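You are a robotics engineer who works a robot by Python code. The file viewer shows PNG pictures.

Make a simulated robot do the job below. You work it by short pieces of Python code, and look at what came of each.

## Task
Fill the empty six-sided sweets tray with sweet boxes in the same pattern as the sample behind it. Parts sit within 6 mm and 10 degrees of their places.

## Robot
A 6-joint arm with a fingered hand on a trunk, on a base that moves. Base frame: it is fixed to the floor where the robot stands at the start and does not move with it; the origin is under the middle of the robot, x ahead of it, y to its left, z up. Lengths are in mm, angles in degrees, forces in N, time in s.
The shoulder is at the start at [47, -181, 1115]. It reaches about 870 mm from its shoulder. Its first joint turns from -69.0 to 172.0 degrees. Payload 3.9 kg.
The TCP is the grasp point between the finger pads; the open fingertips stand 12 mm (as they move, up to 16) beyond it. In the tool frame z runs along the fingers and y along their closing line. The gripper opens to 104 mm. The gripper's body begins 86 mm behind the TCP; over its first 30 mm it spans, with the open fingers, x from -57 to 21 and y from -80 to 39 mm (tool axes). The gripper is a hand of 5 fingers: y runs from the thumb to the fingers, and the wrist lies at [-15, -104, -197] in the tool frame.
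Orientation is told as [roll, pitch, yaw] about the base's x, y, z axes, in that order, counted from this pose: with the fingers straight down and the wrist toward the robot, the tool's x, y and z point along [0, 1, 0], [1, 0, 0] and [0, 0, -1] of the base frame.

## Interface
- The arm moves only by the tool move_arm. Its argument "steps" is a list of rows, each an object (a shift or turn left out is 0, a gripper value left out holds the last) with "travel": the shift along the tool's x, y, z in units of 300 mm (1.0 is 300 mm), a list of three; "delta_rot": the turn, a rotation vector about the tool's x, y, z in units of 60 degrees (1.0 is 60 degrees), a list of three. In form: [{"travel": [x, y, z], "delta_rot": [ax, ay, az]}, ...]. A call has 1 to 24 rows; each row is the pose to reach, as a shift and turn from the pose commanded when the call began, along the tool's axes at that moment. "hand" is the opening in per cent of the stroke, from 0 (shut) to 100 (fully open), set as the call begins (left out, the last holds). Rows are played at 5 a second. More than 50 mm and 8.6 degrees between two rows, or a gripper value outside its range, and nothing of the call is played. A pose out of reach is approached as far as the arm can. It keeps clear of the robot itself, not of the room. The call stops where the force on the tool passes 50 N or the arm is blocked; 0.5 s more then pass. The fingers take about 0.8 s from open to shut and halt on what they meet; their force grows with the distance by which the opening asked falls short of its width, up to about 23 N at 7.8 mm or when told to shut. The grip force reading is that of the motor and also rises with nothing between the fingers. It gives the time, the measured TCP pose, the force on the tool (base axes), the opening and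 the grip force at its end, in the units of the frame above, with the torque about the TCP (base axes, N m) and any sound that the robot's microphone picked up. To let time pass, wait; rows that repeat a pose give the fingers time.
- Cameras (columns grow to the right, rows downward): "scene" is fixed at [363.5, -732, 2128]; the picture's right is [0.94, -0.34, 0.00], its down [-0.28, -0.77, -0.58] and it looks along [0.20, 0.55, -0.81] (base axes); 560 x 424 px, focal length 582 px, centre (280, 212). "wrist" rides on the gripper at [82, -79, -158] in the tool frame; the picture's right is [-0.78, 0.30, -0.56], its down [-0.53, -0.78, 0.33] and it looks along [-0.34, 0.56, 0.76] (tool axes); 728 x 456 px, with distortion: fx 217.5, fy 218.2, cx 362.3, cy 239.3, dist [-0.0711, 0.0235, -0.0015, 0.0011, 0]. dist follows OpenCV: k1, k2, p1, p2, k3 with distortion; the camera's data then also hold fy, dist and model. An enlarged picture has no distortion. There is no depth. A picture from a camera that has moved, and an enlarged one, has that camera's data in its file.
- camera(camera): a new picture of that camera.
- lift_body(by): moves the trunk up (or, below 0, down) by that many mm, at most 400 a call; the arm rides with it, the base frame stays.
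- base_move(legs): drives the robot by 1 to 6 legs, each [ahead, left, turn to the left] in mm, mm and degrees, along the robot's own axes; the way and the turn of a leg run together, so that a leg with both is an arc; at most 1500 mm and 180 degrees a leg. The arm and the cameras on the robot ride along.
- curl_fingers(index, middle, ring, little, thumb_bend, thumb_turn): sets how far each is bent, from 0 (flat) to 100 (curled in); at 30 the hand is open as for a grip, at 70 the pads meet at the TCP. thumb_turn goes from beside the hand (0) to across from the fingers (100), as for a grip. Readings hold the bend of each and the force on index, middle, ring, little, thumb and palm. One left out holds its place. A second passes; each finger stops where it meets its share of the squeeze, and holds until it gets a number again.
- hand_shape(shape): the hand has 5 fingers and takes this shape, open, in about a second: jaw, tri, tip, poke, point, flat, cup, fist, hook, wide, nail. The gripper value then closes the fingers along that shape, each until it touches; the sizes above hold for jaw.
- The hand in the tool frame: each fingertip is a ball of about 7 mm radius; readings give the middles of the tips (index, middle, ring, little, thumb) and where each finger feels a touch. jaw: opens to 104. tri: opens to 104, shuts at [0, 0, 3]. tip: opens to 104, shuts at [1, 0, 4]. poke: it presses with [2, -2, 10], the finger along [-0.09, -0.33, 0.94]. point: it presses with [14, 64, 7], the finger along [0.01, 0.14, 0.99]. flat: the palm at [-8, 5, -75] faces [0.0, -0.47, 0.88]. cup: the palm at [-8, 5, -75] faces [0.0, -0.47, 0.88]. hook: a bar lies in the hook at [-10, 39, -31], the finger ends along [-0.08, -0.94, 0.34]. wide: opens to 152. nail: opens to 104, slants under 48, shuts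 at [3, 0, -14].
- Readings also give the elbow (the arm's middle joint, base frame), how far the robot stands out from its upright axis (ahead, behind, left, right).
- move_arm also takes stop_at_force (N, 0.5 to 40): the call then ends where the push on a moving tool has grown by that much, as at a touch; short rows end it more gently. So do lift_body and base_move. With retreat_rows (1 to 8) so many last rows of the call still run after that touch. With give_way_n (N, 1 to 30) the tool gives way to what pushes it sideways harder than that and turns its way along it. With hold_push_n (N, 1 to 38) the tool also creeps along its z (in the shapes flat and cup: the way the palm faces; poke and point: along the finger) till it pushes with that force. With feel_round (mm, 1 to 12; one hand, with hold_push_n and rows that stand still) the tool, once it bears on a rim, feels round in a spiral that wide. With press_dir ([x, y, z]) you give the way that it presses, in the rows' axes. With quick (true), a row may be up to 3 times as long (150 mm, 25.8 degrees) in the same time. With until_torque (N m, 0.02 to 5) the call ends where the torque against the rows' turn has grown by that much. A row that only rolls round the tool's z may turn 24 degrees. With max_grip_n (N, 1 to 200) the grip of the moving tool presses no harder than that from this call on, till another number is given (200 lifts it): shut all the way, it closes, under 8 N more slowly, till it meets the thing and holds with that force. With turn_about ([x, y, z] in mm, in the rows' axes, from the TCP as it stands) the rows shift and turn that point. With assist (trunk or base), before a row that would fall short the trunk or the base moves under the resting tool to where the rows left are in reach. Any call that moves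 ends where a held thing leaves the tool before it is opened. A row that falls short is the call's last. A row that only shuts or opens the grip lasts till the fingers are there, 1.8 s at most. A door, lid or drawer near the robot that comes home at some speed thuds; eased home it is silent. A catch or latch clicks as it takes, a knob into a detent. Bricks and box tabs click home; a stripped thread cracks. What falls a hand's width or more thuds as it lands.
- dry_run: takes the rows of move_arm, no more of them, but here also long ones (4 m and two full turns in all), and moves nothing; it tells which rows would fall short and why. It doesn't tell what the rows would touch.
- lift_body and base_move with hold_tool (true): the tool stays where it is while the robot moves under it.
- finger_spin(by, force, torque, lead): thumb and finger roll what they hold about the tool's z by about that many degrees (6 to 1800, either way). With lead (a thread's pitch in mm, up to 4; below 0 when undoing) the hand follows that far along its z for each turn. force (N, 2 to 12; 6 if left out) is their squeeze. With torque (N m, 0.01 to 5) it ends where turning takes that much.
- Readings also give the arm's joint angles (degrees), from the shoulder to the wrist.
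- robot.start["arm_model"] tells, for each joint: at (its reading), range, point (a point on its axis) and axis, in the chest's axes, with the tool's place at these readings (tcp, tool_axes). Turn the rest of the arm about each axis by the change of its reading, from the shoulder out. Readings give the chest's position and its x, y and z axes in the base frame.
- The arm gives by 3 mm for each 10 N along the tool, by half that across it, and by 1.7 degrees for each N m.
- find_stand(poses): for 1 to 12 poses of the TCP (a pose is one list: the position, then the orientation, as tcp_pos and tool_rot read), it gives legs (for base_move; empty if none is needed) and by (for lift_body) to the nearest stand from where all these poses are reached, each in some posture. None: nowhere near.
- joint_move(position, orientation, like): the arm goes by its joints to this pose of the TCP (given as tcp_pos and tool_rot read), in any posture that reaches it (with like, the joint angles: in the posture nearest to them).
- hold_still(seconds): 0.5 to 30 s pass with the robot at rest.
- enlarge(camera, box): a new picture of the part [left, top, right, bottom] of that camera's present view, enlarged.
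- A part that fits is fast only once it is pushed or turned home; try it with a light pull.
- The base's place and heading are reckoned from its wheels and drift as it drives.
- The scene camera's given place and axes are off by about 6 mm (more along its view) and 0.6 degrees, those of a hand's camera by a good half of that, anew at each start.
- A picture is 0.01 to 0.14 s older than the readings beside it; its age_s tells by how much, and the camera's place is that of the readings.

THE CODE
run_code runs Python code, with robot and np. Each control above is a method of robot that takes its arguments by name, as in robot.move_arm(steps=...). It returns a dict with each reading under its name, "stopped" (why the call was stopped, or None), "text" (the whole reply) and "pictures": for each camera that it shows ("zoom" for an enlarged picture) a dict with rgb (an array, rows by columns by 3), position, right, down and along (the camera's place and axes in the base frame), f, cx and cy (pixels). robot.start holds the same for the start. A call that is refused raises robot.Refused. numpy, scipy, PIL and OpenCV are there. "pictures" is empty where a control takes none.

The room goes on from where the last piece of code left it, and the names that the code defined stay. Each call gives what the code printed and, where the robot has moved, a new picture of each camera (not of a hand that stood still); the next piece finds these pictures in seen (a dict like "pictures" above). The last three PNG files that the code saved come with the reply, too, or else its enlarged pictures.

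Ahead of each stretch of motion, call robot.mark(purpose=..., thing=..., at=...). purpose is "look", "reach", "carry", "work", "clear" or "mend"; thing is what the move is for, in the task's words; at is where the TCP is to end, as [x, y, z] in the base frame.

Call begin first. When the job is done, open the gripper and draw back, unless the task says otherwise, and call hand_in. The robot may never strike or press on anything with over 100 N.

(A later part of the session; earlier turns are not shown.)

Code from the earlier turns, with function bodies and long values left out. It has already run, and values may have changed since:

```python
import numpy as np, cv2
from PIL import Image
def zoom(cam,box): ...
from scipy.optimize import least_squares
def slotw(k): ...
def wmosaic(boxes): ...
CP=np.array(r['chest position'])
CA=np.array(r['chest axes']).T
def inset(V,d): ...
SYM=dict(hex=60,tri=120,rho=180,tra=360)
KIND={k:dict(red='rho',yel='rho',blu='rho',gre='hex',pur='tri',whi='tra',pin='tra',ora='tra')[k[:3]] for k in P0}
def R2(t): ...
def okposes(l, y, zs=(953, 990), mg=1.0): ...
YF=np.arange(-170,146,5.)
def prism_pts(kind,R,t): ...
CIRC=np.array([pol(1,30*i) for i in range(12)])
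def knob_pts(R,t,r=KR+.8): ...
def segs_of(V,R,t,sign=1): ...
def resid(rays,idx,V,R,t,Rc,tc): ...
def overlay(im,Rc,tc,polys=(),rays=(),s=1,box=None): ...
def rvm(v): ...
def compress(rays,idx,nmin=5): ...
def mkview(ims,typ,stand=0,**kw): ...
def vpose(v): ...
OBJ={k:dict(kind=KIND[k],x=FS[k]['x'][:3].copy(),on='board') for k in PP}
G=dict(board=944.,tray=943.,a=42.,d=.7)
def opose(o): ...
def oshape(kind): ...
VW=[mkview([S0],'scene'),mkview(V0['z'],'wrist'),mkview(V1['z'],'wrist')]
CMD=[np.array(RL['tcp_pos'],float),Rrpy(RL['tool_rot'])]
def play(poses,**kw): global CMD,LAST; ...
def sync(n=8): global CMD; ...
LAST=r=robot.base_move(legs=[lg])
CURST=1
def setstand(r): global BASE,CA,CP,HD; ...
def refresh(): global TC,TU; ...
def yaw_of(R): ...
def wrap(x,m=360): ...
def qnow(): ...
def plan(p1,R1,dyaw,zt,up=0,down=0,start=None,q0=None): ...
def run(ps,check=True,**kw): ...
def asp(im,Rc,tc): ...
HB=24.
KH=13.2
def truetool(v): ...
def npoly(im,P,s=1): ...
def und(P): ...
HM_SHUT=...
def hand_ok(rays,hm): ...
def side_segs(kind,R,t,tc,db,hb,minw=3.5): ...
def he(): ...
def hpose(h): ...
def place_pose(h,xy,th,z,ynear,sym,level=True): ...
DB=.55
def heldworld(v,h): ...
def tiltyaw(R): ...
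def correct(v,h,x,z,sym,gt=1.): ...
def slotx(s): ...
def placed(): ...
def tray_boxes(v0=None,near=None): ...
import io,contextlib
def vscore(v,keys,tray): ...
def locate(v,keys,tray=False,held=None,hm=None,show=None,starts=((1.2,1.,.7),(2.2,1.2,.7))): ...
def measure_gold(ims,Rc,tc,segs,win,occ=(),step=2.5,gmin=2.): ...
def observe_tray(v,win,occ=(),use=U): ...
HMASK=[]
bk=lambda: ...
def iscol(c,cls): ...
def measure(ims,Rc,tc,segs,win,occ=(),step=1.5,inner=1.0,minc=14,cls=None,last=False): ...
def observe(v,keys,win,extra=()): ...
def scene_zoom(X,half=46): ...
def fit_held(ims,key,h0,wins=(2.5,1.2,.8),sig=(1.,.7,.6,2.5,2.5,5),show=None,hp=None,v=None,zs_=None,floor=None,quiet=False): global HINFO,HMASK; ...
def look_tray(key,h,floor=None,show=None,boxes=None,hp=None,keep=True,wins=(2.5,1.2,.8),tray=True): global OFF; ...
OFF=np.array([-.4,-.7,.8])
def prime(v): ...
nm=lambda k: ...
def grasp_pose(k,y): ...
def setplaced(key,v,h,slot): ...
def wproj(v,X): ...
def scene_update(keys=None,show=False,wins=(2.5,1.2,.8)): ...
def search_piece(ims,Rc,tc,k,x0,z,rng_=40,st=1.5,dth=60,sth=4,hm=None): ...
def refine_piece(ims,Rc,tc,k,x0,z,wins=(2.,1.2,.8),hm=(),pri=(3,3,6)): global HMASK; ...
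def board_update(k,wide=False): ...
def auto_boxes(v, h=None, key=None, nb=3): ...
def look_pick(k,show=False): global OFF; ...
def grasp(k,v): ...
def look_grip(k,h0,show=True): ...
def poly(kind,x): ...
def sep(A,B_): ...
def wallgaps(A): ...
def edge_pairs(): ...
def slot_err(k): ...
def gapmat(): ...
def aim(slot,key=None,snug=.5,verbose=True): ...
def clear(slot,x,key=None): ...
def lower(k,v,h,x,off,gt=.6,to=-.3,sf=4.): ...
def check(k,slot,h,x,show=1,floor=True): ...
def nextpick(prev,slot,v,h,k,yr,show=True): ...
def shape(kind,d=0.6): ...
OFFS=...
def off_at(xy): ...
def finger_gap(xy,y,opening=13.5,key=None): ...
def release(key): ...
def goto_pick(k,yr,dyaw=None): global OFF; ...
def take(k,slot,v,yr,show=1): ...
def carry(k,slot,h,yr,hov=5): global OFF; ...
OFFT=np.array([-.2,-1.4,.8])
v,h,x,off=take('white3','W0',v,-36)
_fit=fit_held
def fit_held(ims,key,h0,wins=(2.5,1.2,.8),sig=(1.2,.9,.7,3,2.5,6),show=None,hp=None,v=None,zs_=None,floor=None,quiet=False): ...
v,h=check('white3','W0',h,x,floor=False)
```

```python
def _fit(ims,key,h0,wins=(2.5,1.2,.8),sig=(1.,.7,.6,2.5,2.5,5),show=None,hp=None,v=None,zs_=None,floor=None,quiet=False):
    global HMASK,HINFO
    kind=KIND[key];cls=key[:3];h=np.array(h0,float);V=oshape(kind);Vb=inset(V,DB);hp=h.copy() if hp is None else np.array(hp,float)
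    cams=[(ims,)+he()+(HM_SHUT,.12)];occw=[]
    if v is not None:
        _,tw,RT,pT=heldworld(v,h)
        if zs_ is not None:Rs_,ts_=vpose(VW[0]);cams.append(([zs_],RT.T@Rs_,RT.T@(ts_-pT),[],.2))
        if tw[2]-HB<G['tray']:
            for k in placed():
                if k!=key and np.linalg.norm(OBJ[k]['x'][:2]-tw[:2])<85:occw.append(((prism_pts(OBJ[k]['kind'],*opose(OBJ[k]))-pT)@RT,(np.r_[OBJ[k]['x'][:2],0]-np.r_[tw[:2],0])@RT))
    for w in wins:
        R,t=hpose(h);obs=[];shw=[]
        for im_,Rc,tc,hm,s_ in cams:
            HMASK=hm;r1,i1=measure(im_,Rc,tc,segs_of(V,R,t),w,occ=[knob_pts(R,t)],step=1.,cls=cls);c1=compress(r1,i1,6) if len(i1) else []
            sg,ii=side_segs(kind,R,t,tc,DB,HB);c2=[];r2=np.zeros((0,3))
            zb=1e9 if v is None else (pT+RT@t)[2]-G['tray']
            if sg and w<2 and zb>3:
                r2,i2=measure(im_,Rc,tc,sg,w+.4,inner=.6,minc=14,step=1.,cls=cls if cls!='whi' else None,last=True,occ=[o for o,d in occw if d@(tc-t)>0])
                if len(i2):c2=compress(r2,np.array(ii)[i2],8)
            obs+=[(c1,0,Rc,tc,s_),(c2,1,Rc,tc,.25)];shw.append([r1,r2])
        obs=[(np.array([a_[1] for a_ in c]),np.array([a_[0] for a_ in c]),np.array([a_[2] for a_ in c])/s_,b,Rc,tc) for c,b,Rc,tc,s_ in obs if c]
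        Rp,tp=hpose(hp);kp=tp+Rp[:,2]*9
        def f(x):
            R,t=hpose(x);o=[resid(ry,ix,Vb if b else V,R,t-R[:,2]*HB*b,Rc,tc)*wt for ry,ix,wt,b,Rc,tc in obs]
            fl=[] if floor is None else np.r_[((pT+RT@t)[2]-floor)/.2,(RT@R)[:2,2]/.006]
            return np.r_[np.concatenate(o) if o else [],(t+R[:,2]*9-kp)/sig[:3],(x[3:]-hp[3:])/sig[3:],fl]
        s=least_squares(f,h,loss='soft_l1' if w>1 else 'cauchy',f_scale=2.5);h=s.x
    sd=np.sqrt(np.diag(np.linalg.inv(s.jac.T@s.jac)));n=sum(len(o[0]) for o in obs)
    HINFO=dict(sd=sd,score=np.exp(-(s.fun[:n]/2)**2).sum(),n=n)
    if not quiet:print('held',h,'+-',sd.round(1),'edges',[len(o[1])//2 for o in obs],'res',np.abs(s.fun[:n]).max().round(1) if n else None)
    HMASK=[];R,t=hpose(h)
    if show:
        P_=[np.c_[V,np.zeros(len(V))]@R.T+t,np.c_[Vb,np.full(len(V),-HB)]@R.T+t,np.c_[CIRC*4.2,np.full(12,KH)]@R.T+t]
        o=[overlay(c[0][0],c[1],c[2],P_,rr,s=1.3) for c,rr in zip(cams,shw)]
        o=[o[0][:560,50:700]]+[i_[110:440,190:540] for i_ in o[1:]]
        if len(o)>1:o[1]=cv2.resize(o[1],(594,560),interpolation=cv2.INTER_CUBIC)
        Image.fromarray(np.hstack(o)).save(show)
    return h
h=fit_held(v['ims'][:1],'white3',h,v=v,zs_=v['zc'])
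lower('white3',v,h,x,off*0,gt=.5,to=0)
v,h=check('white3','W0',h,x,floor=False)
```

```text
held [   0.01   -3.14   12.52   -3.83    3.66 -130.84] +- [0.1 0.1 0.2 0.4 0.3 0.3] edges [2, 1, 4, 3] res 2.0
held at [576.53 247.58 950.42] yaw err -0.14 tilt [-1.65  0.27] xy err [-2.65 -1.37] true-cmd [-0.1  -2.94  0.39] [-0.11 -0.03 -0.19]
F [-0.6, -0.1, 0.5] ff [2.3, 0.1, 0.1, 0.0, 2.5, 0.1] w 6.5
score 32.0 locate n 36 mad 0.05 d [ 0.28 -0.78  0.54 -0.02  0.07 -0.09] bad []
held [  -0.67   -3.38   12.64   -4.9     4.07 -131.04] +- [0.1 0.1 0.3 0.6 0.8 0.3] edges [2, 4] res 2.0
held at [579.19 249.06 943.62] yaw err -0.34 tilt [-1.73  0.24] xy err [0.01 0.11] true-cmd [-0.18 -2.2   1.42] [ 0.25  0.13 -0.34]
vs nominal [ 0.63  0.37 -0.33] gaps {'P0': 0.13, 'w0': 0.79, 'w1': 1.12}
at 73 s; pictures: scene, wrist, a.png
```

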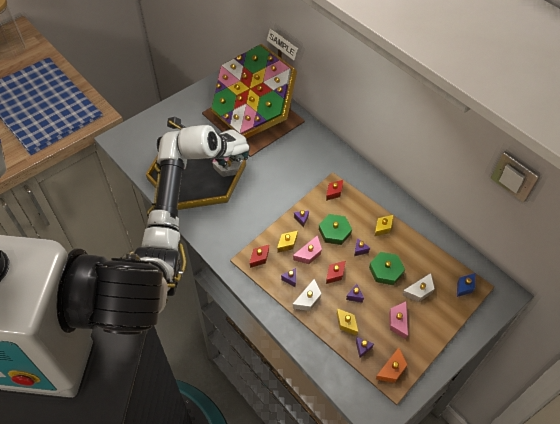

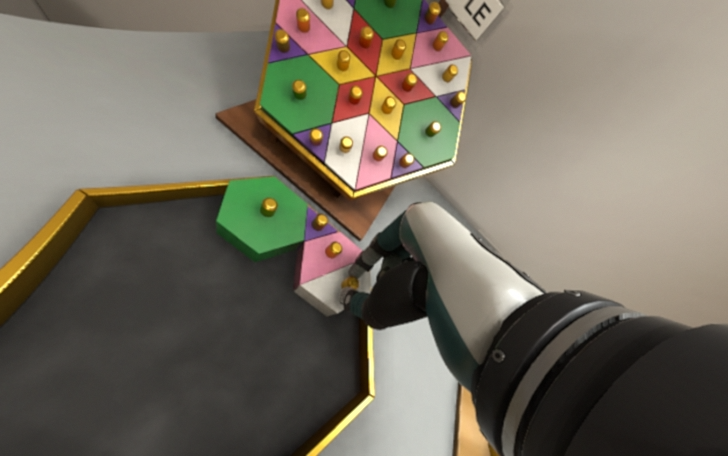

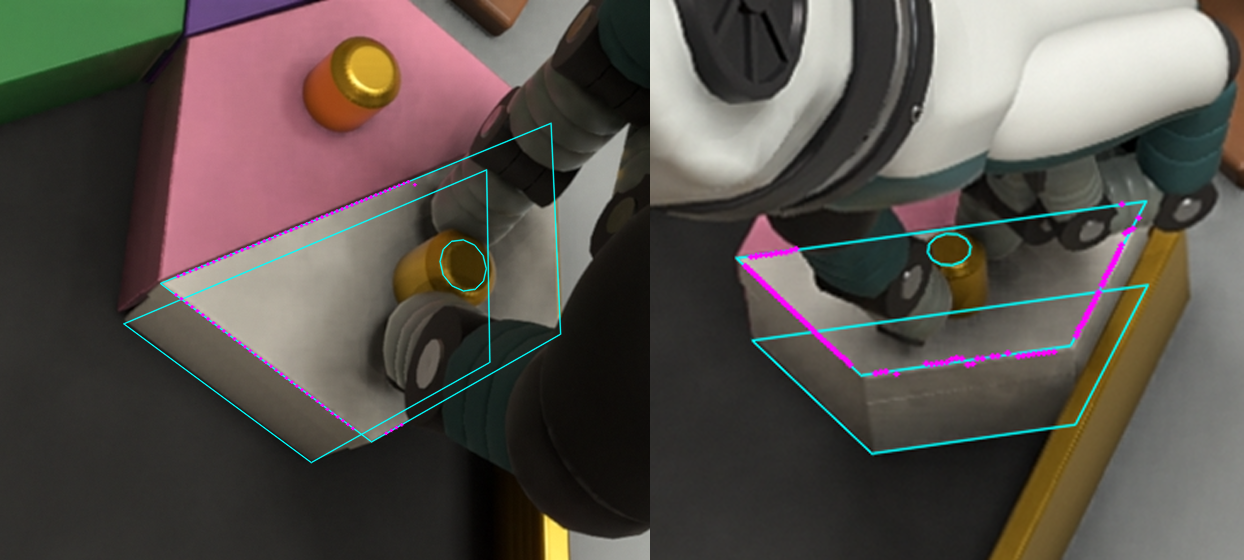

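```python
GRASP=np.array([1.6,-1.7,12.2]);GRIP=6.5
def choose(k,slot,extra=(),top_=3,mg=1.):
    refresh();l=R2(-HD)@(OBJ[k]['x'][:2]-BASE);ls=R2(-HD)@(slotw(slot)-BASE);sym=SYM[KIND[k]];d0=slotx(slot)[2]-OBJ[k]['x'][2];y0=wrap(yaw_of(CMD[1])-HD)
    C_=[(y,y+d) for d in np.arange(d0%sym-360,300,sym) for y in YF if -165<y+d<145]
    C_=np.array(C_);ok=np.ones(len(C_),bool);mar=np.zeros(len(C_))
    for dy in(0,-6,6):
        g=okposes(np.tile(l,(len(C_),1)),C_[:,0]+dy,mg=mg)&okposes(np.tile(ls,(len(C_),1)),C_[:,1]+dy,mg=mg)
        if dy==0:ok=g
        else:mar+=g
    out=[]
    for (y,y2),m in zip(C_[ok],mar[ok]):
        fg=min(finger_gap(slotw(slot),HD+y2).values(),default=9)
        for s in extra:
            for c,r_ in[(np.array([17.4,-1.3]),7.),(np.array([-16.5,-1.6]),7.5)]:fg=min(fg,np.linalg.norm(slotw(s)-(slotw(slot)+R2(HD+y2)@c))-r_-6.5)
        h5=OBJ[k]['x'][2]-HD-y;vis=0
        if KIND[k]=='tri':vis=abs(wrap(h5-100,120))/60
        if KIND[k]=='rho':vis=abs(wrap(h5-90,180))/150
        if KIND[k]=='tra':vis=abs(np.sin(np.radians(h5)))*.5
        cost=(abs(y-y0)+abs(y2-y))/90+1.2*(2-m)+max(0,3-fg)*1.+vis+max(0,-10-(y2+HD-65))/40+max(0,y2+HD-65-55)/40
        out.append((round(cost,2),float(y),round(y2,0),round(fg,1),round(wrap(h5,sym)),m))
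    out.sort();print(k,slot,[tuple(float(u) for u in o) for o in out[:top_]]);return out[0][1:3] if out else None
def release(key,dn=0):
    p,R=CMD;op=13.5
    for o in(20,18,16,15):
        if min(finger_gap(OBJ[key]['x'][:2],yaw_of(R),o,key).values(),default=9)>1.:op=o;break
    if dn>.4:p=p-[0,0,dn];play([(p,R)])
    print('release to',op);robot.mark(purpose='clear',thing=nm(key),at=(p+[0,0,20]).round().tolist())
    play([(p,R),(p+[0,0,1.],R),(p+[0,0,8],R),(p+[0,0,20],R)],hand=op)
def nextpick(prev,slot,v,h,k,slot2,show=False,yy=None):
    if not board_update(k):board_update(k,wide=True)
    setplaced(prev,v,h,slot);yy=choose(k,slot2) if yy is None else yy;assert yy is not None
    dn=heldworld(v,h)[1][2]-G['tray'];release(prev,dn if LAST['ft_force'][2]<1.2 and dn>.7 else 0);goto_pick(k,yy[0])
    near=[j for j in placed() if np.linalg.norm(OBJ[j]['x'][:2]-OBJ[prev]['x'][:2])<75]
    scene_update(near)
    return look_pick(k,show=show),yy[1]
def grasp(k,v):
    _,_,RT,pT=heldworld(v,np.zeros(6));tgt=np.r_[OBJ[k]['x'][:2],G[OBJ[k]['on']]]
    p=CMD[0]+(tgt-RT@GRASP-pT);R=CMD[1];dz=CMD[0][2]-p[2];d=p-CMD[0]
    r=play([(p+[0,0,dz*.6],R),(p+[0,0,dz*.2],R),(p,R)]);ff=r['finger forces']
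    v2=mkview([zoom('wrist',[280,240,395,335])],'wrist',stand=CURST);prime(v2);v2['ims']+=wmosaic(auto_boxes(v2,nb=1))
    with contextlib.redirect_stdout(io.StringIO()):locate(v2,[j for j in OBJ if OBJ[j]['on']==OBJ[k]['on'] and np.linalg.norm(OBJ[j]['x'][:2]-CMD[0][:2])<190],starts=((1.5,1.,.7),(2.5,1.5,.7)))
    _,_,RT,pT=heldworld(v2,np.zeros(6));e=RT.T@(tgt-pT)-GRASP
    print('descend by',d,'knob off by',e,'ff',ff[0],ff[4],'Fz',r['ft_force'][2])
    if max(ff)>2.5:print('touching before the pinch');return None
    if np.linalg.norm(e[:2])>1.1 or e[2]>.9:p=p+RT@(e*[1,1,e[2]>0])
    r=play([(p,R)],hand=GRIP);print('w',r['gripper_width'],'ff',r['finger forces'][::4])
    return np.r_[GRASP,0,0,OBJ[k]['x'][2]-yaw_of(RT)]
def take(k,slot,v,yr,show=1):
    OFFS.append((CMD[0][:2].copy(),OFF.copy()))
    assert v['x'] is not None and np.abs(v['x']-OBJ[k]['x']).max()<2
    if v['n']>=3:OBJ[k]['x']=(OBJ[k]['x']+v['x'])/2
    h0=grasp(k,v);assert h0 is not None and min(LAST['finger forces'][0],LAST['finger forces'][4])>2.5
    h0=h0+[.3,0,0,0,2.,.8]
    x,off=carry(k,slot,h0,yr);print('finger gaps',finger_gap(x[:2],yaw_of(CMD[1])),'ff',LAST['finger forces'][::4])
    v,h=look_tray(k,h0,show=show,wins=(3,1.5,.8));correct(v,h,x+np.r_[off,0],G['tray'],SYM[KIND[k]])
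    return v,h,x,off
v,yr=nextpick('white3','W0',v,h,'pur2','T0')
v,h,x,off=take('pur2','T0',v,yr)
```

```text
board pur2 [-0.    0.01 -0.03] edges 3 res 0.09
pur2 T0 [(0.44, -25.0, -23.0, 8.0, -21.0, 2.0), (0.45, -20.0, -18.0, 6.5, -26.0, 2.0), (0.46, -15.0, -13.0, 5.2, -31.0, 2.0)]
release to 20
plan rows 9 margin 6.6 dq 9.4 via (0, 0) q [  7.  35. 106.  17. -79.  33.]
pink3   P0 err (0.8 -0.1 -0.2) moved (0.0 0.3 -0.2) edges 4 res 0.16
white3  W0 err (1.2 0.3 -0.2) moved (0.6 -0.0 0.1) edges 4 res 0.08
pur6    T1 err (-0.3 -0.3 0.9) moved (-0.0 0.0 0.1) edges 3 res 0.12
score 28.5 locate n 32 mad 0.03 d [ 0.68  0.03 -0.98  0.04  0.03  0.03] bad []
target pur2 [ 0.06 -0.07  0.  ] edges 3 res 0.02
OFF [-0.94 -1.64  1.06] [ 0.01  0.31 -0.18]
descend by [  0.74  -0.63 -20.82] knob off by [ 1.07  0.29 -0.44] ff 0.0 0.0 Fz 0.6
w 10.7 ff [0.6, 0.7]
Traceback (most recent call last):
  File "code73", line 58, in <module>
    v,h,x,off=take('pur2','T0',v,yr)
              ~~~~^^^^^^^^^^^^^^^^^^
  File "code73", line 52, in take
    h0=grasp(k,v);assert h0 is not None and min(LAST['finger forces'][0],LAST['finger forces'][4])>2.5
                         ^^^^^^^^^^^^^^^^^^^^^^^^^^^^^^^^^^^^^^^^^^^^^^^^^^^^^^^^^^^^^^^^^^^^^^^^^^^^^
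AssertionError
at 80 s; pictures: scene, wrist, 459_zoom.png, 461_zoom.png, 462_zoom.png
```

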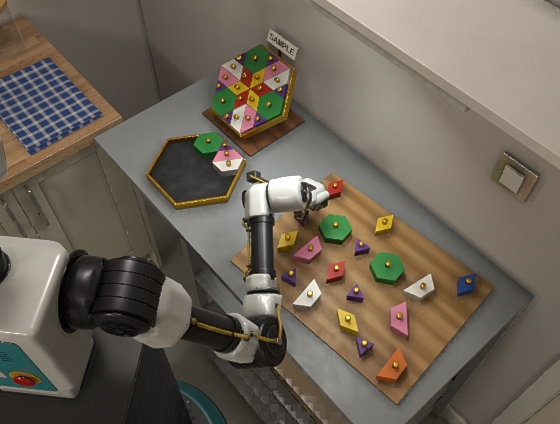

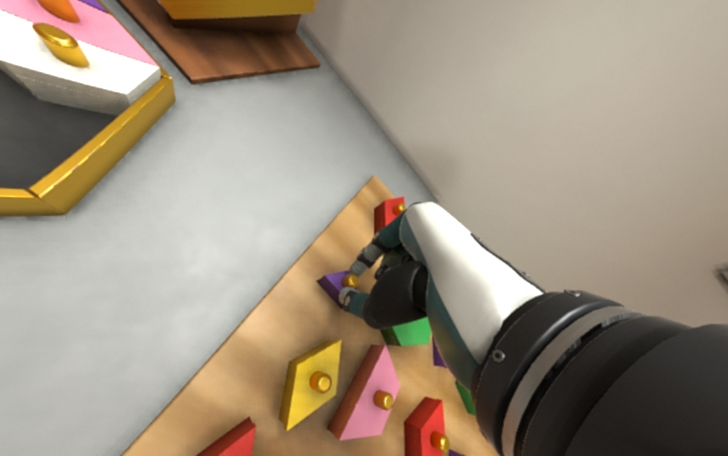

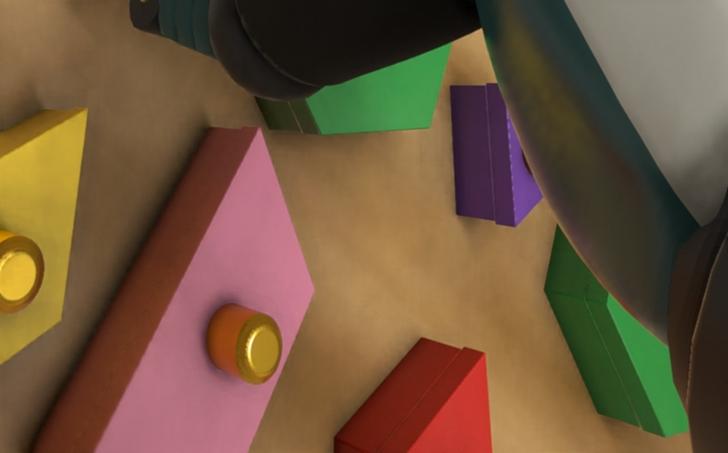

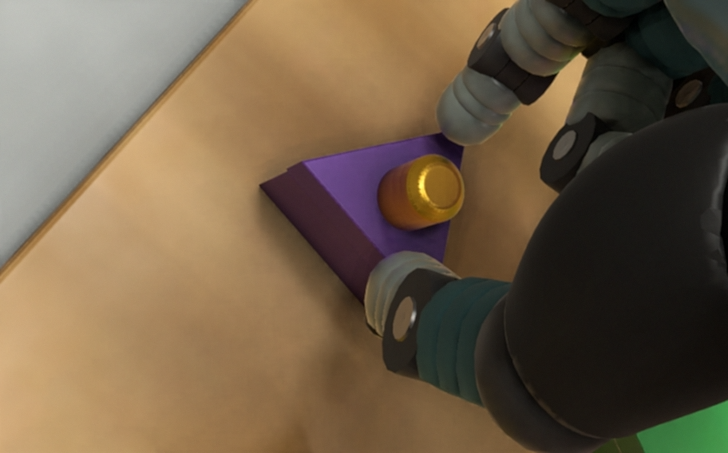

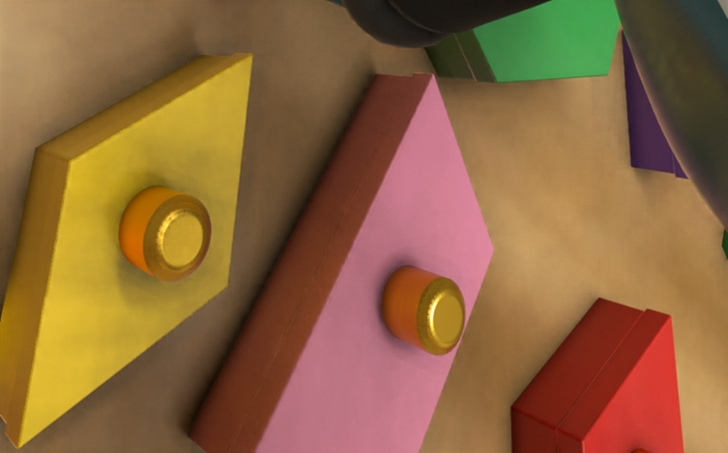

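```python
r=play([tuple(CMD)]);print(r['finger forces'],r['gripper_width'])
def take2(k,slot,h0,yr,show=1):
    assert min(LAST['finger forces'][0],LAST['finger forces'][4])>2.5
    h0=h0+[.3,0,0,0,2.,.8]
    x,off=carry(k,slot,h0,yr);print('finger gaps',finger_gap(x[:2],yaw_of(CMD[1])),'ff',LAST['finger forces'][::4])
    v,h=look_tray(k,h0,show=show,wins=(3,1.5,.8));correct(v,h,x+np.r_[off,0],G['tray'],SYM[KIND[k]])
    return v,h,x,off
def take(k,slot,v,yr,show=1):
    OFFS.append((CMD[0][:2].copy(),OFF.copy()))
    assert v['x'] is not None and np.abs(v['x']-OBJ[k]['x']).max()<2
    if v['n']>=3:OBJ[k]['x']=(OBJ[k]['x']+v['x'])/2
    h0=grasp(k,v);assert h0 is not None
    if min(LAST['finger forces'][0],LAST['finger forces'][4])<4:play([tuple(CMD)]);print('ff',LAST['finger forces'][::4])
    return take2(k,slot,h0,yr,show)
v,h,x,off=take2('pur2','T0',np.r_[GRASP,0,0,OBJ['pur2']['x'][2]-yaw_of(CMD[1])],yr)
```

```text
[5.6, 0.0, 0.0, 0.0, 5.7, 0.0] 10.3
aim T0 [ 0.61  0.45 -0.05] gaps {'W0': 1.01, 'w0': 1.05} future min 0.85 entry [-1.93 -0.52] -> 1.81
yaw -25 -> -23
plan rows 9 margin 6.0 dq 9.8 via (0, 0) q [ 28.  -6.  88. -21. -79.  22.]
finger gaps {'W0': 7.8} ff [5.1, 5.2]
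score 40.0 locate n 44 mad 0.04 d [ 1.09 -0.05  1.21 -0.06  0.04 -0.04] bad []
held [  1.85  -1.64  10.24  -0.78   1.5  105.26] +- [0.1 0.1 0.3 0.6 0.5 0.4] edges [2, 1, 2, 2] res 2.0
held at [572.81 219.75 973.39] yaw err 4.98 tilt [-0.49 -0.72] xy err [-0.03  1.12] true-cmd [-0.23 -0.2   0.48] [-0.07  0.28 -0.02]
at 83 s; pictures: scene, wrist, a.png
```

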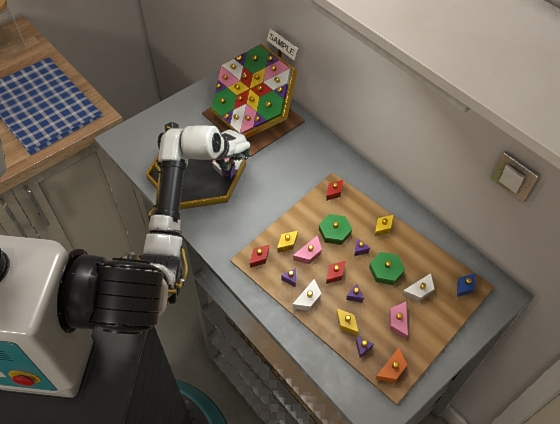

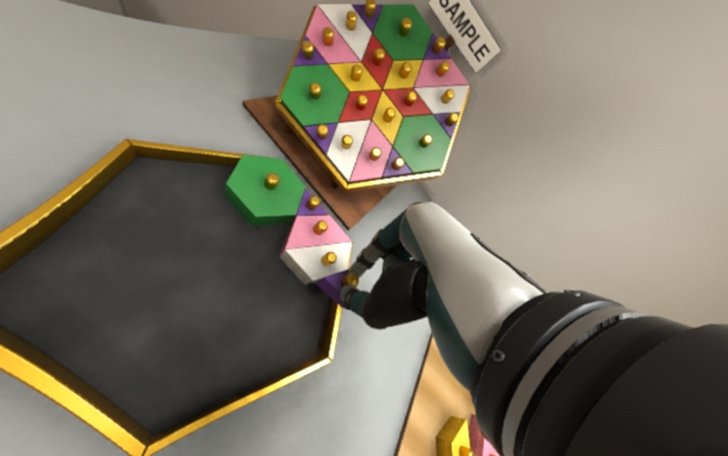

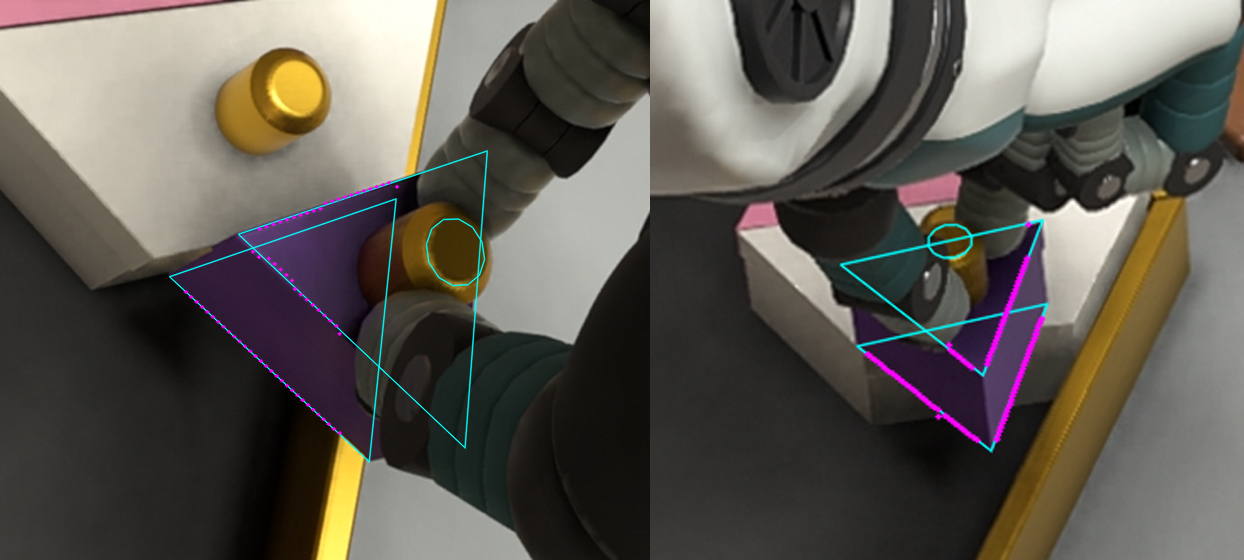

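```python
lower('pur2',v,h,x,off,gt=.7,to=0)
v,h=check('pur2','T0',h,x,floor=False)
```

```text
held at [572.81 219.75 973.39] yaw err 4.98 tilt [-0.49 -0.72] xy err [-1.96  0.6 ] true-cmd [-0.23 -0.2   0.48] [-0.07  0.28 -0.02]
F [0.0, 1.2, 1.4] ff [5.8, 0.0, 0.1, 0.0, 5.0, 0.1] w 11.9
score 41.3 locate n 46 mad 0.04 d [ 0.89 -0.27  0.27 -0.17 -0.02  0.07] bad []
held [  2.25  -1.4   10.09  -1.55   1.81 105.28] +- [0.2 0.2 0.3 1.9 2.  0.7] edges [2, 2] res 0.9
held at [575.12 218.07 943.26] yaw err -0.13 tilt [-0.7  -0.49] xy err [ 0.34 -1.08] true-cmd [ 0.14 -1.79  0.82] [ 0.1   0.06 -0.15]
vs nominal [ 0.95 -0.63 -0.18] gaps {'W0': 2.06, 'w0': 0.06}
at 86 s; pictures: scene, wrist, a.png
```

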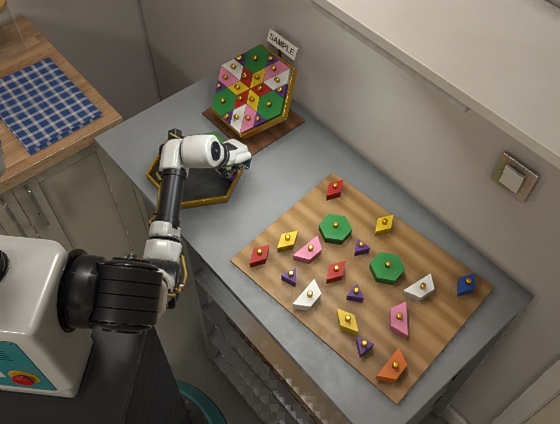

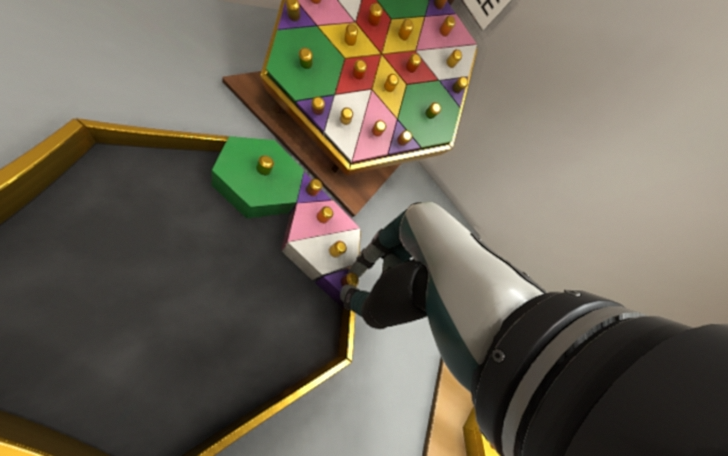

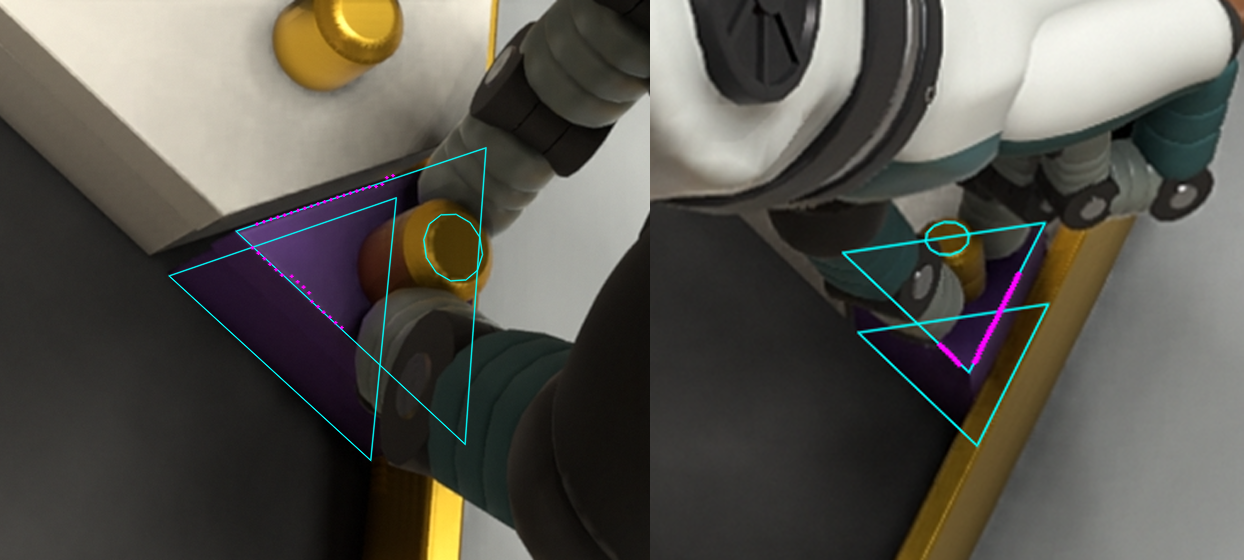

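```python
v,yr=nextpick('pur2','T0',v,h,'green3','G0')
v,h,x,off=take('green3','G0',v,yr)
```

```text
board green3 [ 0.07  0.02 -0.08] edges 6 res 0.13
green3 G0 [(1.17, 40.0, 3.0, 9.0, -16.0, 2.0), (1.21, 40.0, 63.0, 9.0, -16.0, 2.0), (2.23, 35.0, 58.0, 9.0, -11.0, 1.0)]
release to 20
plan rows 14 margin 5.7 dq 13.8 via (60, 0) q [ 10.  70.  56. 104. -77. -77.]
pur2    T0 err (1.0 -0.5 0.1) moved (0.1 0.1 0.3) edges 3 res 0.02
pink3   P0 err (0.8 -0.1 -0.2) moved (-0.0 -0.0 -0.0) edges 4 res 0.17
white3  W0 err (1.2 0.3 -0.3) moved (-0.0 0.0 -0.0) edges 4 res 0.11
score 43.3 locate n 52 mad 0.04 d [-2.17 -0.77 -0.51 -0.04  0.03  0.01] bad []
target green3 [ 0.19  0.04 -0.4 ] edges 5 res 0.18
OFF [-2.52 -1.94 -0.2 ] [ 0.12 -0.06  0.02]
descend by [  2.13  -0.66 -19.6 ] knob off by [ 0.65  0.99 -0.09] ff 0.0 0.1 Fz 0.6
w 9.0 ff [0.8, 0.4]
ff [10.3, 9.5]
aim G0 [ 0.68 -0.34  0.05] gaps {'T0': 1.35, 'W0': 1.93, 'w0': 0.51, 'w5': 1.02} future min 0.93 entry [-1.41  1.41] -> 2.14
yaw 40 -> 2
plan rows 15 margin 4.8 dq 13.5 via (30, 0) q [ 22.  -5. 101.  -3. -83.  -3.]
finger gaps {} ff [8.3, 8.0]
score 34.6 locate n 38 mad 0.03 d [ 0.48 -0.2  -0.3   0.02 -0.1   0.01] bad []
held [ 2.66 -1.91 12.29 -0.81  3.48 37.86] +- [0.1 0.1 0.3 0.4 0.3 0.3] edges [4, 2, 5, 3] res 3.3
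held at [526.56 203.35 971.72] yaw err -6.88 tilt [-1.69  0.07] xy err [-1.8   1.47] true-cmd [-1.17 -0.04  0.86] [ 0.22  0.11 -0.21]
at 97 s; pictures: scene, wrist, a.png
```

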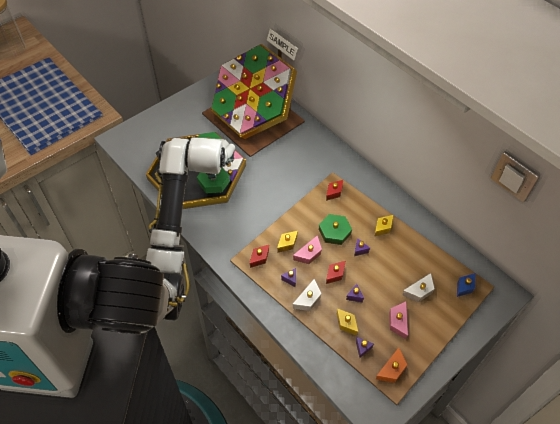

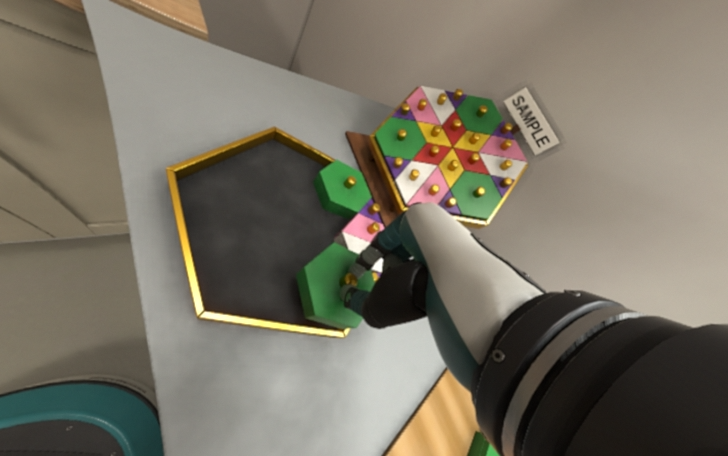

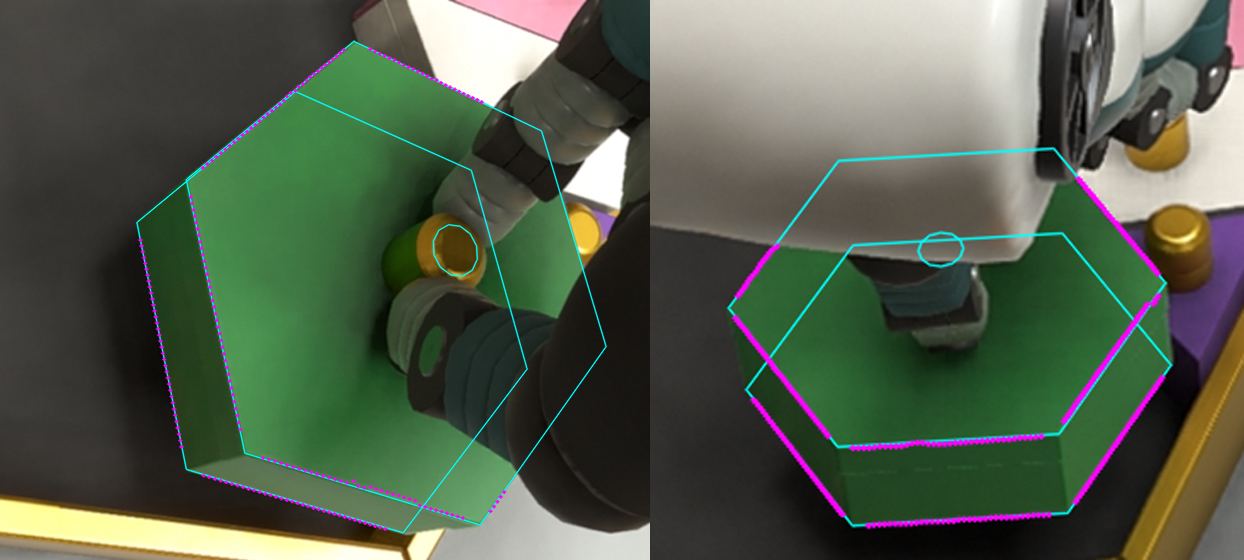

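```python
def put(k,slot,v,h,x,off,two=None,show=1):
    Rw,tw,_,_=heldworld(v,h);tl,yw=tiltyaw(Rw)
    big=abs(wrap(yw-x[2],SYM[KIND[k]]))>2.5 or np.linalg.norm(tw[:2]-x[:2]-off)>2.5 or np.linalg.norm(tl)>2.5
    if (big if two is None else two):
        lower(k,v,h,x,off,gt=.85,to=8);v,h=check(k,slot,h,x,floor=False,show=0)
        Rw,tw,_,_=heldworld(v,h)
        if LAST['stopped'] or abs(tw[2]-G['tray']-8)>2.5 or np.linalg.norm(tiltyaw(Rw)[0])>4:
            print('NOT AS EXPECTED');return check(k,slot,h,x,floor=False,show=1)
        lower(k,v,h,x,off*0,gt=.4,to=0)
    else:lower(k,v,h,x,off,gt=.7,to=0)
    return check(k,slot,h,x,floor=False,show=show)
v,h=put('green3','G0',v,h,x,off)
```

```text
held at [526.56 203.35 971.72] yaw err -6.88 tilt [-1.69  0.07] xy err [-3.21  2.89] true-cmd [-1.17 -0.04  0.86] [ 0.22  0.11 -0.21]
F [-0.9, 0.3, -0.5] ff [6.2, 0.0, 0.1, 0.0, 5.5, 0.1] w 7.8
score 30.6 locate n 34 mad 0.03 d [-0.07 -0.86  0.39  0.06 -0.15  0.04] bad []
held [ 3.66 -1.64 12.34  0.4   1.73 38.47] +- [0.1 0.1 0.2 0.4 0.3 0.4] edges [5, 1, 4, 2] res 4.1
held at [529.29 199.42 950.48] yaw err 0.48 tilt [1.68 0.69] xy err [-0.48 -1.04] true-cmd [ 0.07 -2.42  0.61] [ 0.23  0.2  -0.37]
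vs nominal [ 0.2  -1.38  0.52] gaps {'T0': 2.06, 'W0': 2.87, 'w0': 0.06, 'w5': -0.26}
held at [529.29 199.42 950.48] yaw err 0.48 tilt [1.68 0.69] xy err [-0.48 -1.04] true-cmd [ 0.07 -2.42  0.61] [ 0.23  0.2  -0.37]
F [-0.7, -0.3, -0.2] ff [2.8, 0.1, 0.0, 0.0, 2.3, 0.1] w 7.1
score 33.0 locate n 36 mad 0.04 d [ 0.37  0.02  0.32  0.11 -0.1   0.08] bad []
held [ 3.23 -1.78 12.62  0.05  2.55 36.94] +- [0.1 0.2 0.2 0.4 0.2 0.3] edges [5, 5] res 5.3
held at [529.7  200.37 942.47] yaw err -1.01 tilt [0.15 0.41] xy err [-0.07 -0.1 ] true-cmd [-0.35 -2.25  0.6 ] [0.34 0.2  0.14]
vs nominal [ 0.61 -0.43 -0.97] gaps {'T0': 1.09, 'W0': 2.41, 'w0': 0.17, 'w5': 0.58}
at 101 s; pictures: scene, wrist, a.png
```

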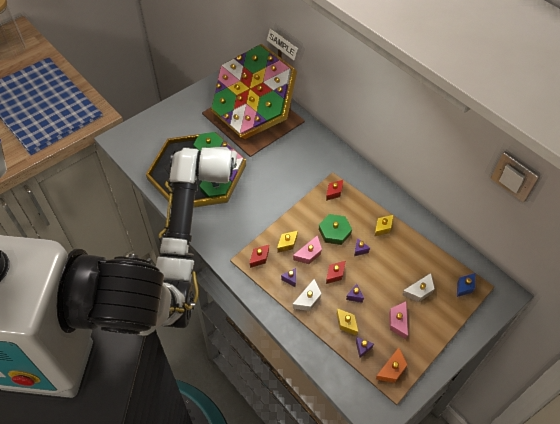

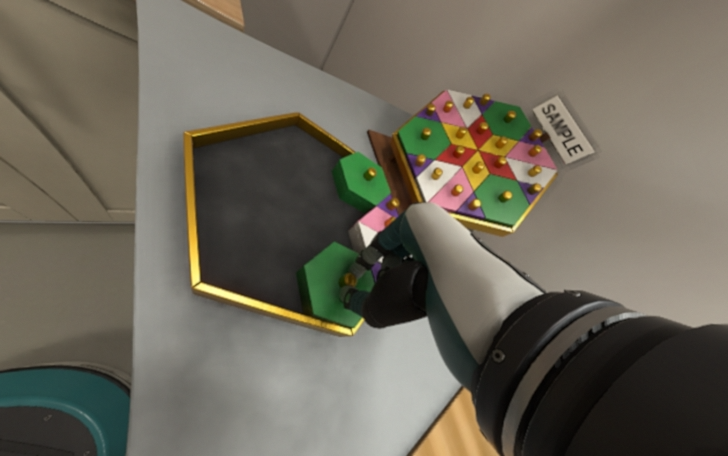

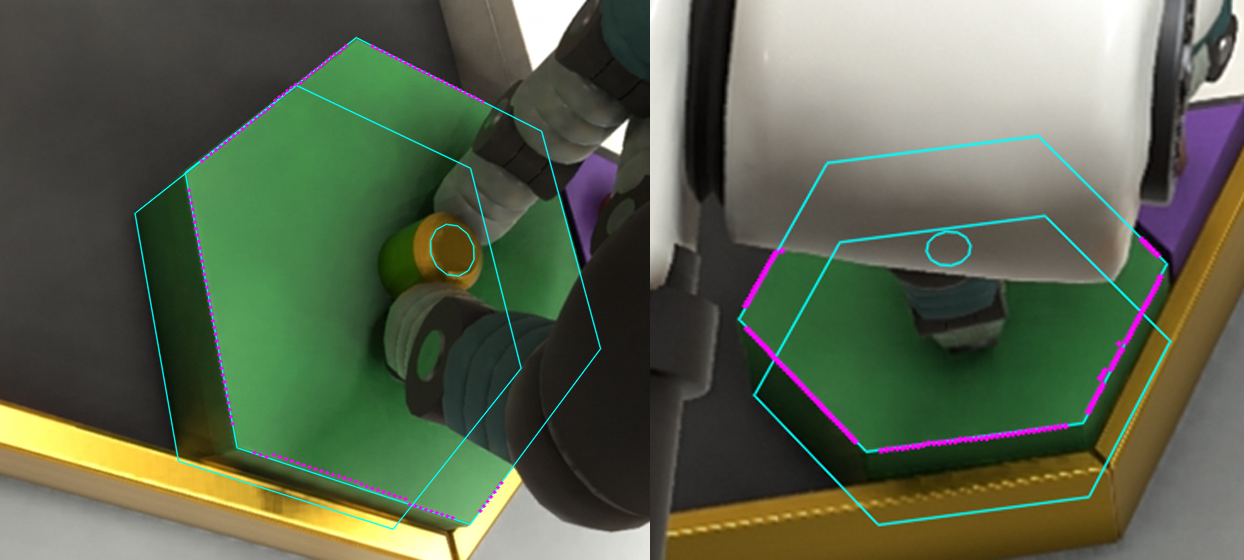

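```python
ROWS=[];ERR=[]
_play=play
def play(poses,**kw):
    ROWS.append((tuple(CMD),list(poses),qnow()));return _play(poses,**kw)
_look_tray=look_tray
def look_tray(*a_,**k_):
    v,h=_look_tray(*a_,**k_);_,_,RT,pT=heldworld(v,h)
    if not ERR or ERR[-1][0]!=len(ROWS):ERR.append((len(ROWS),tuple(CMD),(pT,RT),qnow(),CP.copy(),CA.copy(),LAST))
    return v,h
OFFT=np.array([-.15,-1.35,.75]);RHO=.6
def lower(k,v,h,x,off,gt=.6,to=0,sf=4.,rho=None):
    sym=SYM[KIND[k]];pe,Re=correct(v,h,x,G['tray'],sym,gt=gt);H=CMD[0][2]-pe[2]
    pe=pe+(1-(RHO if rho is None else rho))*(heldworld(v,h)[3]-CMD[0]-OFFT)
    prof=[(26,1),(21,1),(16,1),(11,.8),(7,.5),(3.5,.2),(1.2,0)]
    prof=[(z,f) for z,f in prof if z<H-1 and z>to+.5]+[(to,np.interp(to,[1.2,3.5,7,11,16],[0,.2,.5,.8,1]))]
    r=play([(pe+np.r_[off*f,z],Re) for z,f in prof],stop_at_force=sf)
    if r['stopped']:sync()
    print('F',r['ft_force'],'ff',r['finger forces'][::4])
v,yr=nextpick('green3','G0',v,h,'red3','R0')
v,h,x,off=take('red3','R0',v,yr)
```

```text
board red3 [ 0.13 -0.   -0.29] edges 4 res 0.16
red3 R0 [(2.45, -60.0, 53.0, 9.0, 24.0, 2.0), (2.48, -65.0, 48.0, 9.0, 29.0, 2.0), (2.49, -55.0, 58.0, 9.0, 19.0, 2.0)]
release to 20
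plan rows 12 margin 8.8 dq 7.3 via (0, 0) q [ 37.  23.  64. -10. -78.  50.]
pur2    T0 err (1.0 -0.5 0.1) moved (-0.0 0.0 -0.0) edges 3 res 0.02
green3  G0 err (0.4 -0.6 -1.2) moved (-0.2 -0.2 -0.3) edges 6 res 0.10
white3  W0 err (1.1 0.4 -0.3) moved (-0.0 0.0 -0.0) edges 4 res 0.11
score 22.2 locate n 26 mad 0.03 d [ 0.8  -0.1   0.99  0.04 -0.   -0.06] bad []
target red3 [0.04 0.02 0.03] edges 4 res 0.10
OFF [ 1.35 -3.02  1.79] [0.15 0.24 0.02]
descend by [ -1.82   1.08 -21.33] knob off by [ 0.32  0.1  -0.57] ff 1.4 0.1 Fz 1.3
w 10.5 ff [6.9, 4.1]
aim R0 [ 1.9  -0.98 -0.26] gaps {'T0': 0.66, 'G0': 0.6, 'P0': 1.98, 'W0': 1.01} future min 0.92 entry [-1.41  1.41] -> 1.73
yaw -60 -> 52
plan rows 18 margin 19.9 dq 6.6 via (0, 0) q [ 38.   4.  78.  34. -90. -45.]
finger gaps {} ff [2.7, 2.6]
score 39.7 locate n 42 mad 0.03 d [ 0.27 -1.08 -0.48 -0.07  0.11 -0.03] bad []
held [   2.61   -2.24   12.34    0.24    4.   -157.21] +- [0.2 0.2 0.5 0.4 0.5 0.4] edges [4, 2, 1] res 1.3
held at [526.15 256.26 971.63] yaw err -2.25 tilt [-1.9  -0.66] xy err [-0.94 -0.48] true-cmd [-0.69 -1.04  0.79] [ 0.01 -0.01  0.  ]
at 111 s; pictures: scene, wrist, a.png
```

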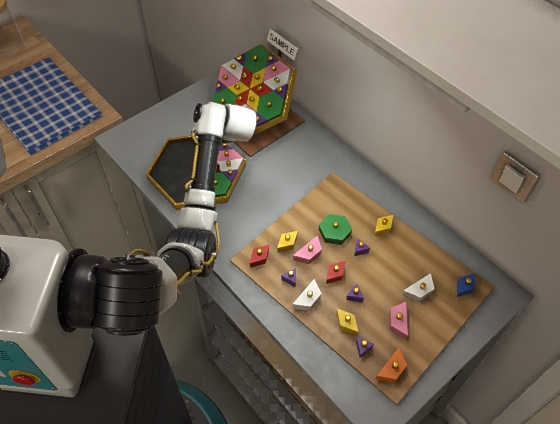

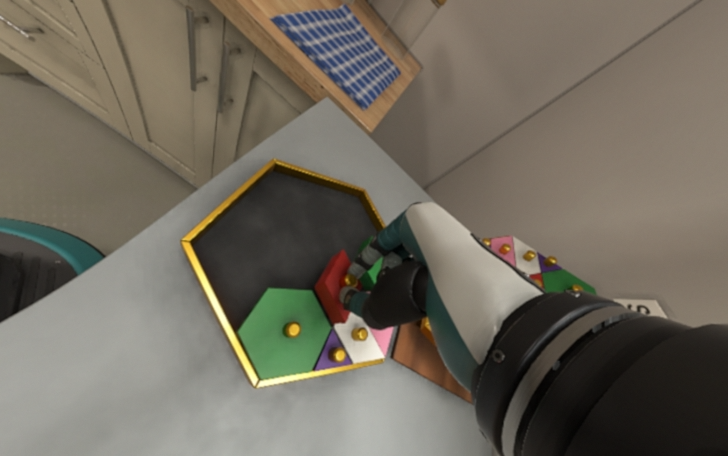

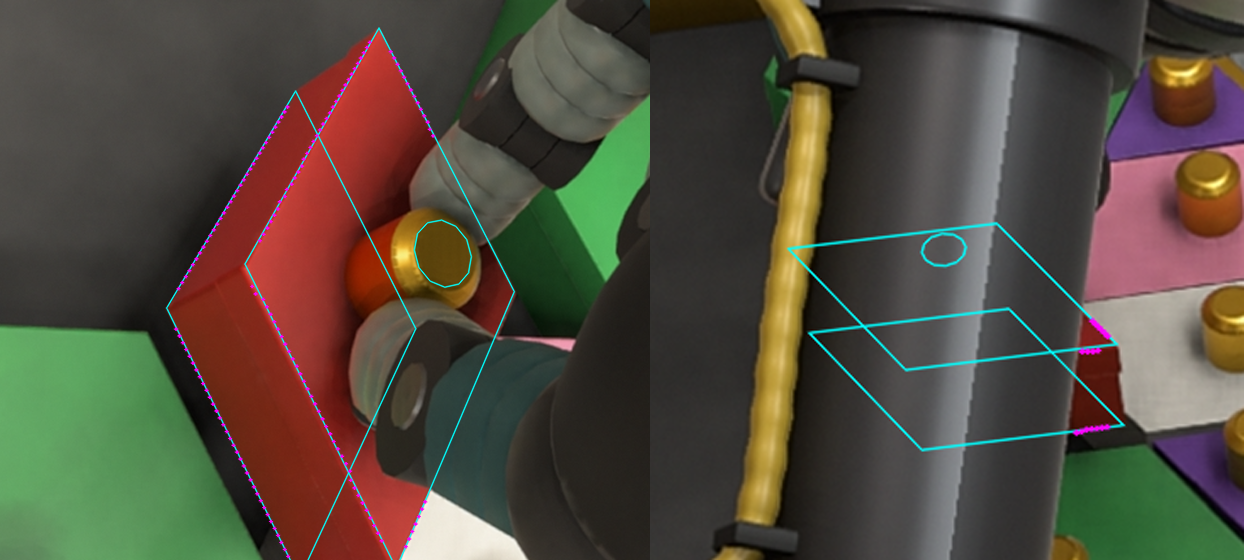

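```python
v,h=put('red3','R0',v,h,x,off)
```

```text
held at [526.15 256.26 971.63] yaw err -2.25 tilt [-1.9  -0.66] xy err [-2.36  0.94] true-cmd [-0.69 -1.04  0.79] [ 0.01 -0.01  0.  ]
F [-0.8, 0.6, -0.2] ff [3.2, 2.9]
score 34.7 locate n 38 mad 0.03 d [-1.87 -0.86 -0.47  0.06  0.03  0.01] bad []
held [   2.7    -2.4    12.25    0.16    2.99 -157.44] +- [0.3 0.3 0.6 1.2 0.7 0.6] edges [4] res 0.3
held at [527.76 255.15 942.35] yaw err -0.47 tilt [0.38 0.38] xy err [-0.75 -0.18] true-cmd [-1.18 -1.16  0.29] [ 0.17 -0.11 -0.25]
vs nominal [ 1.15 -1.16 -0.73] gaps {'T0': 1.6, 'G0': 0.38, 'P0': 2.36, 'W0': 1.71}
at 113 s; pictures: scene, wrist, a.png
```

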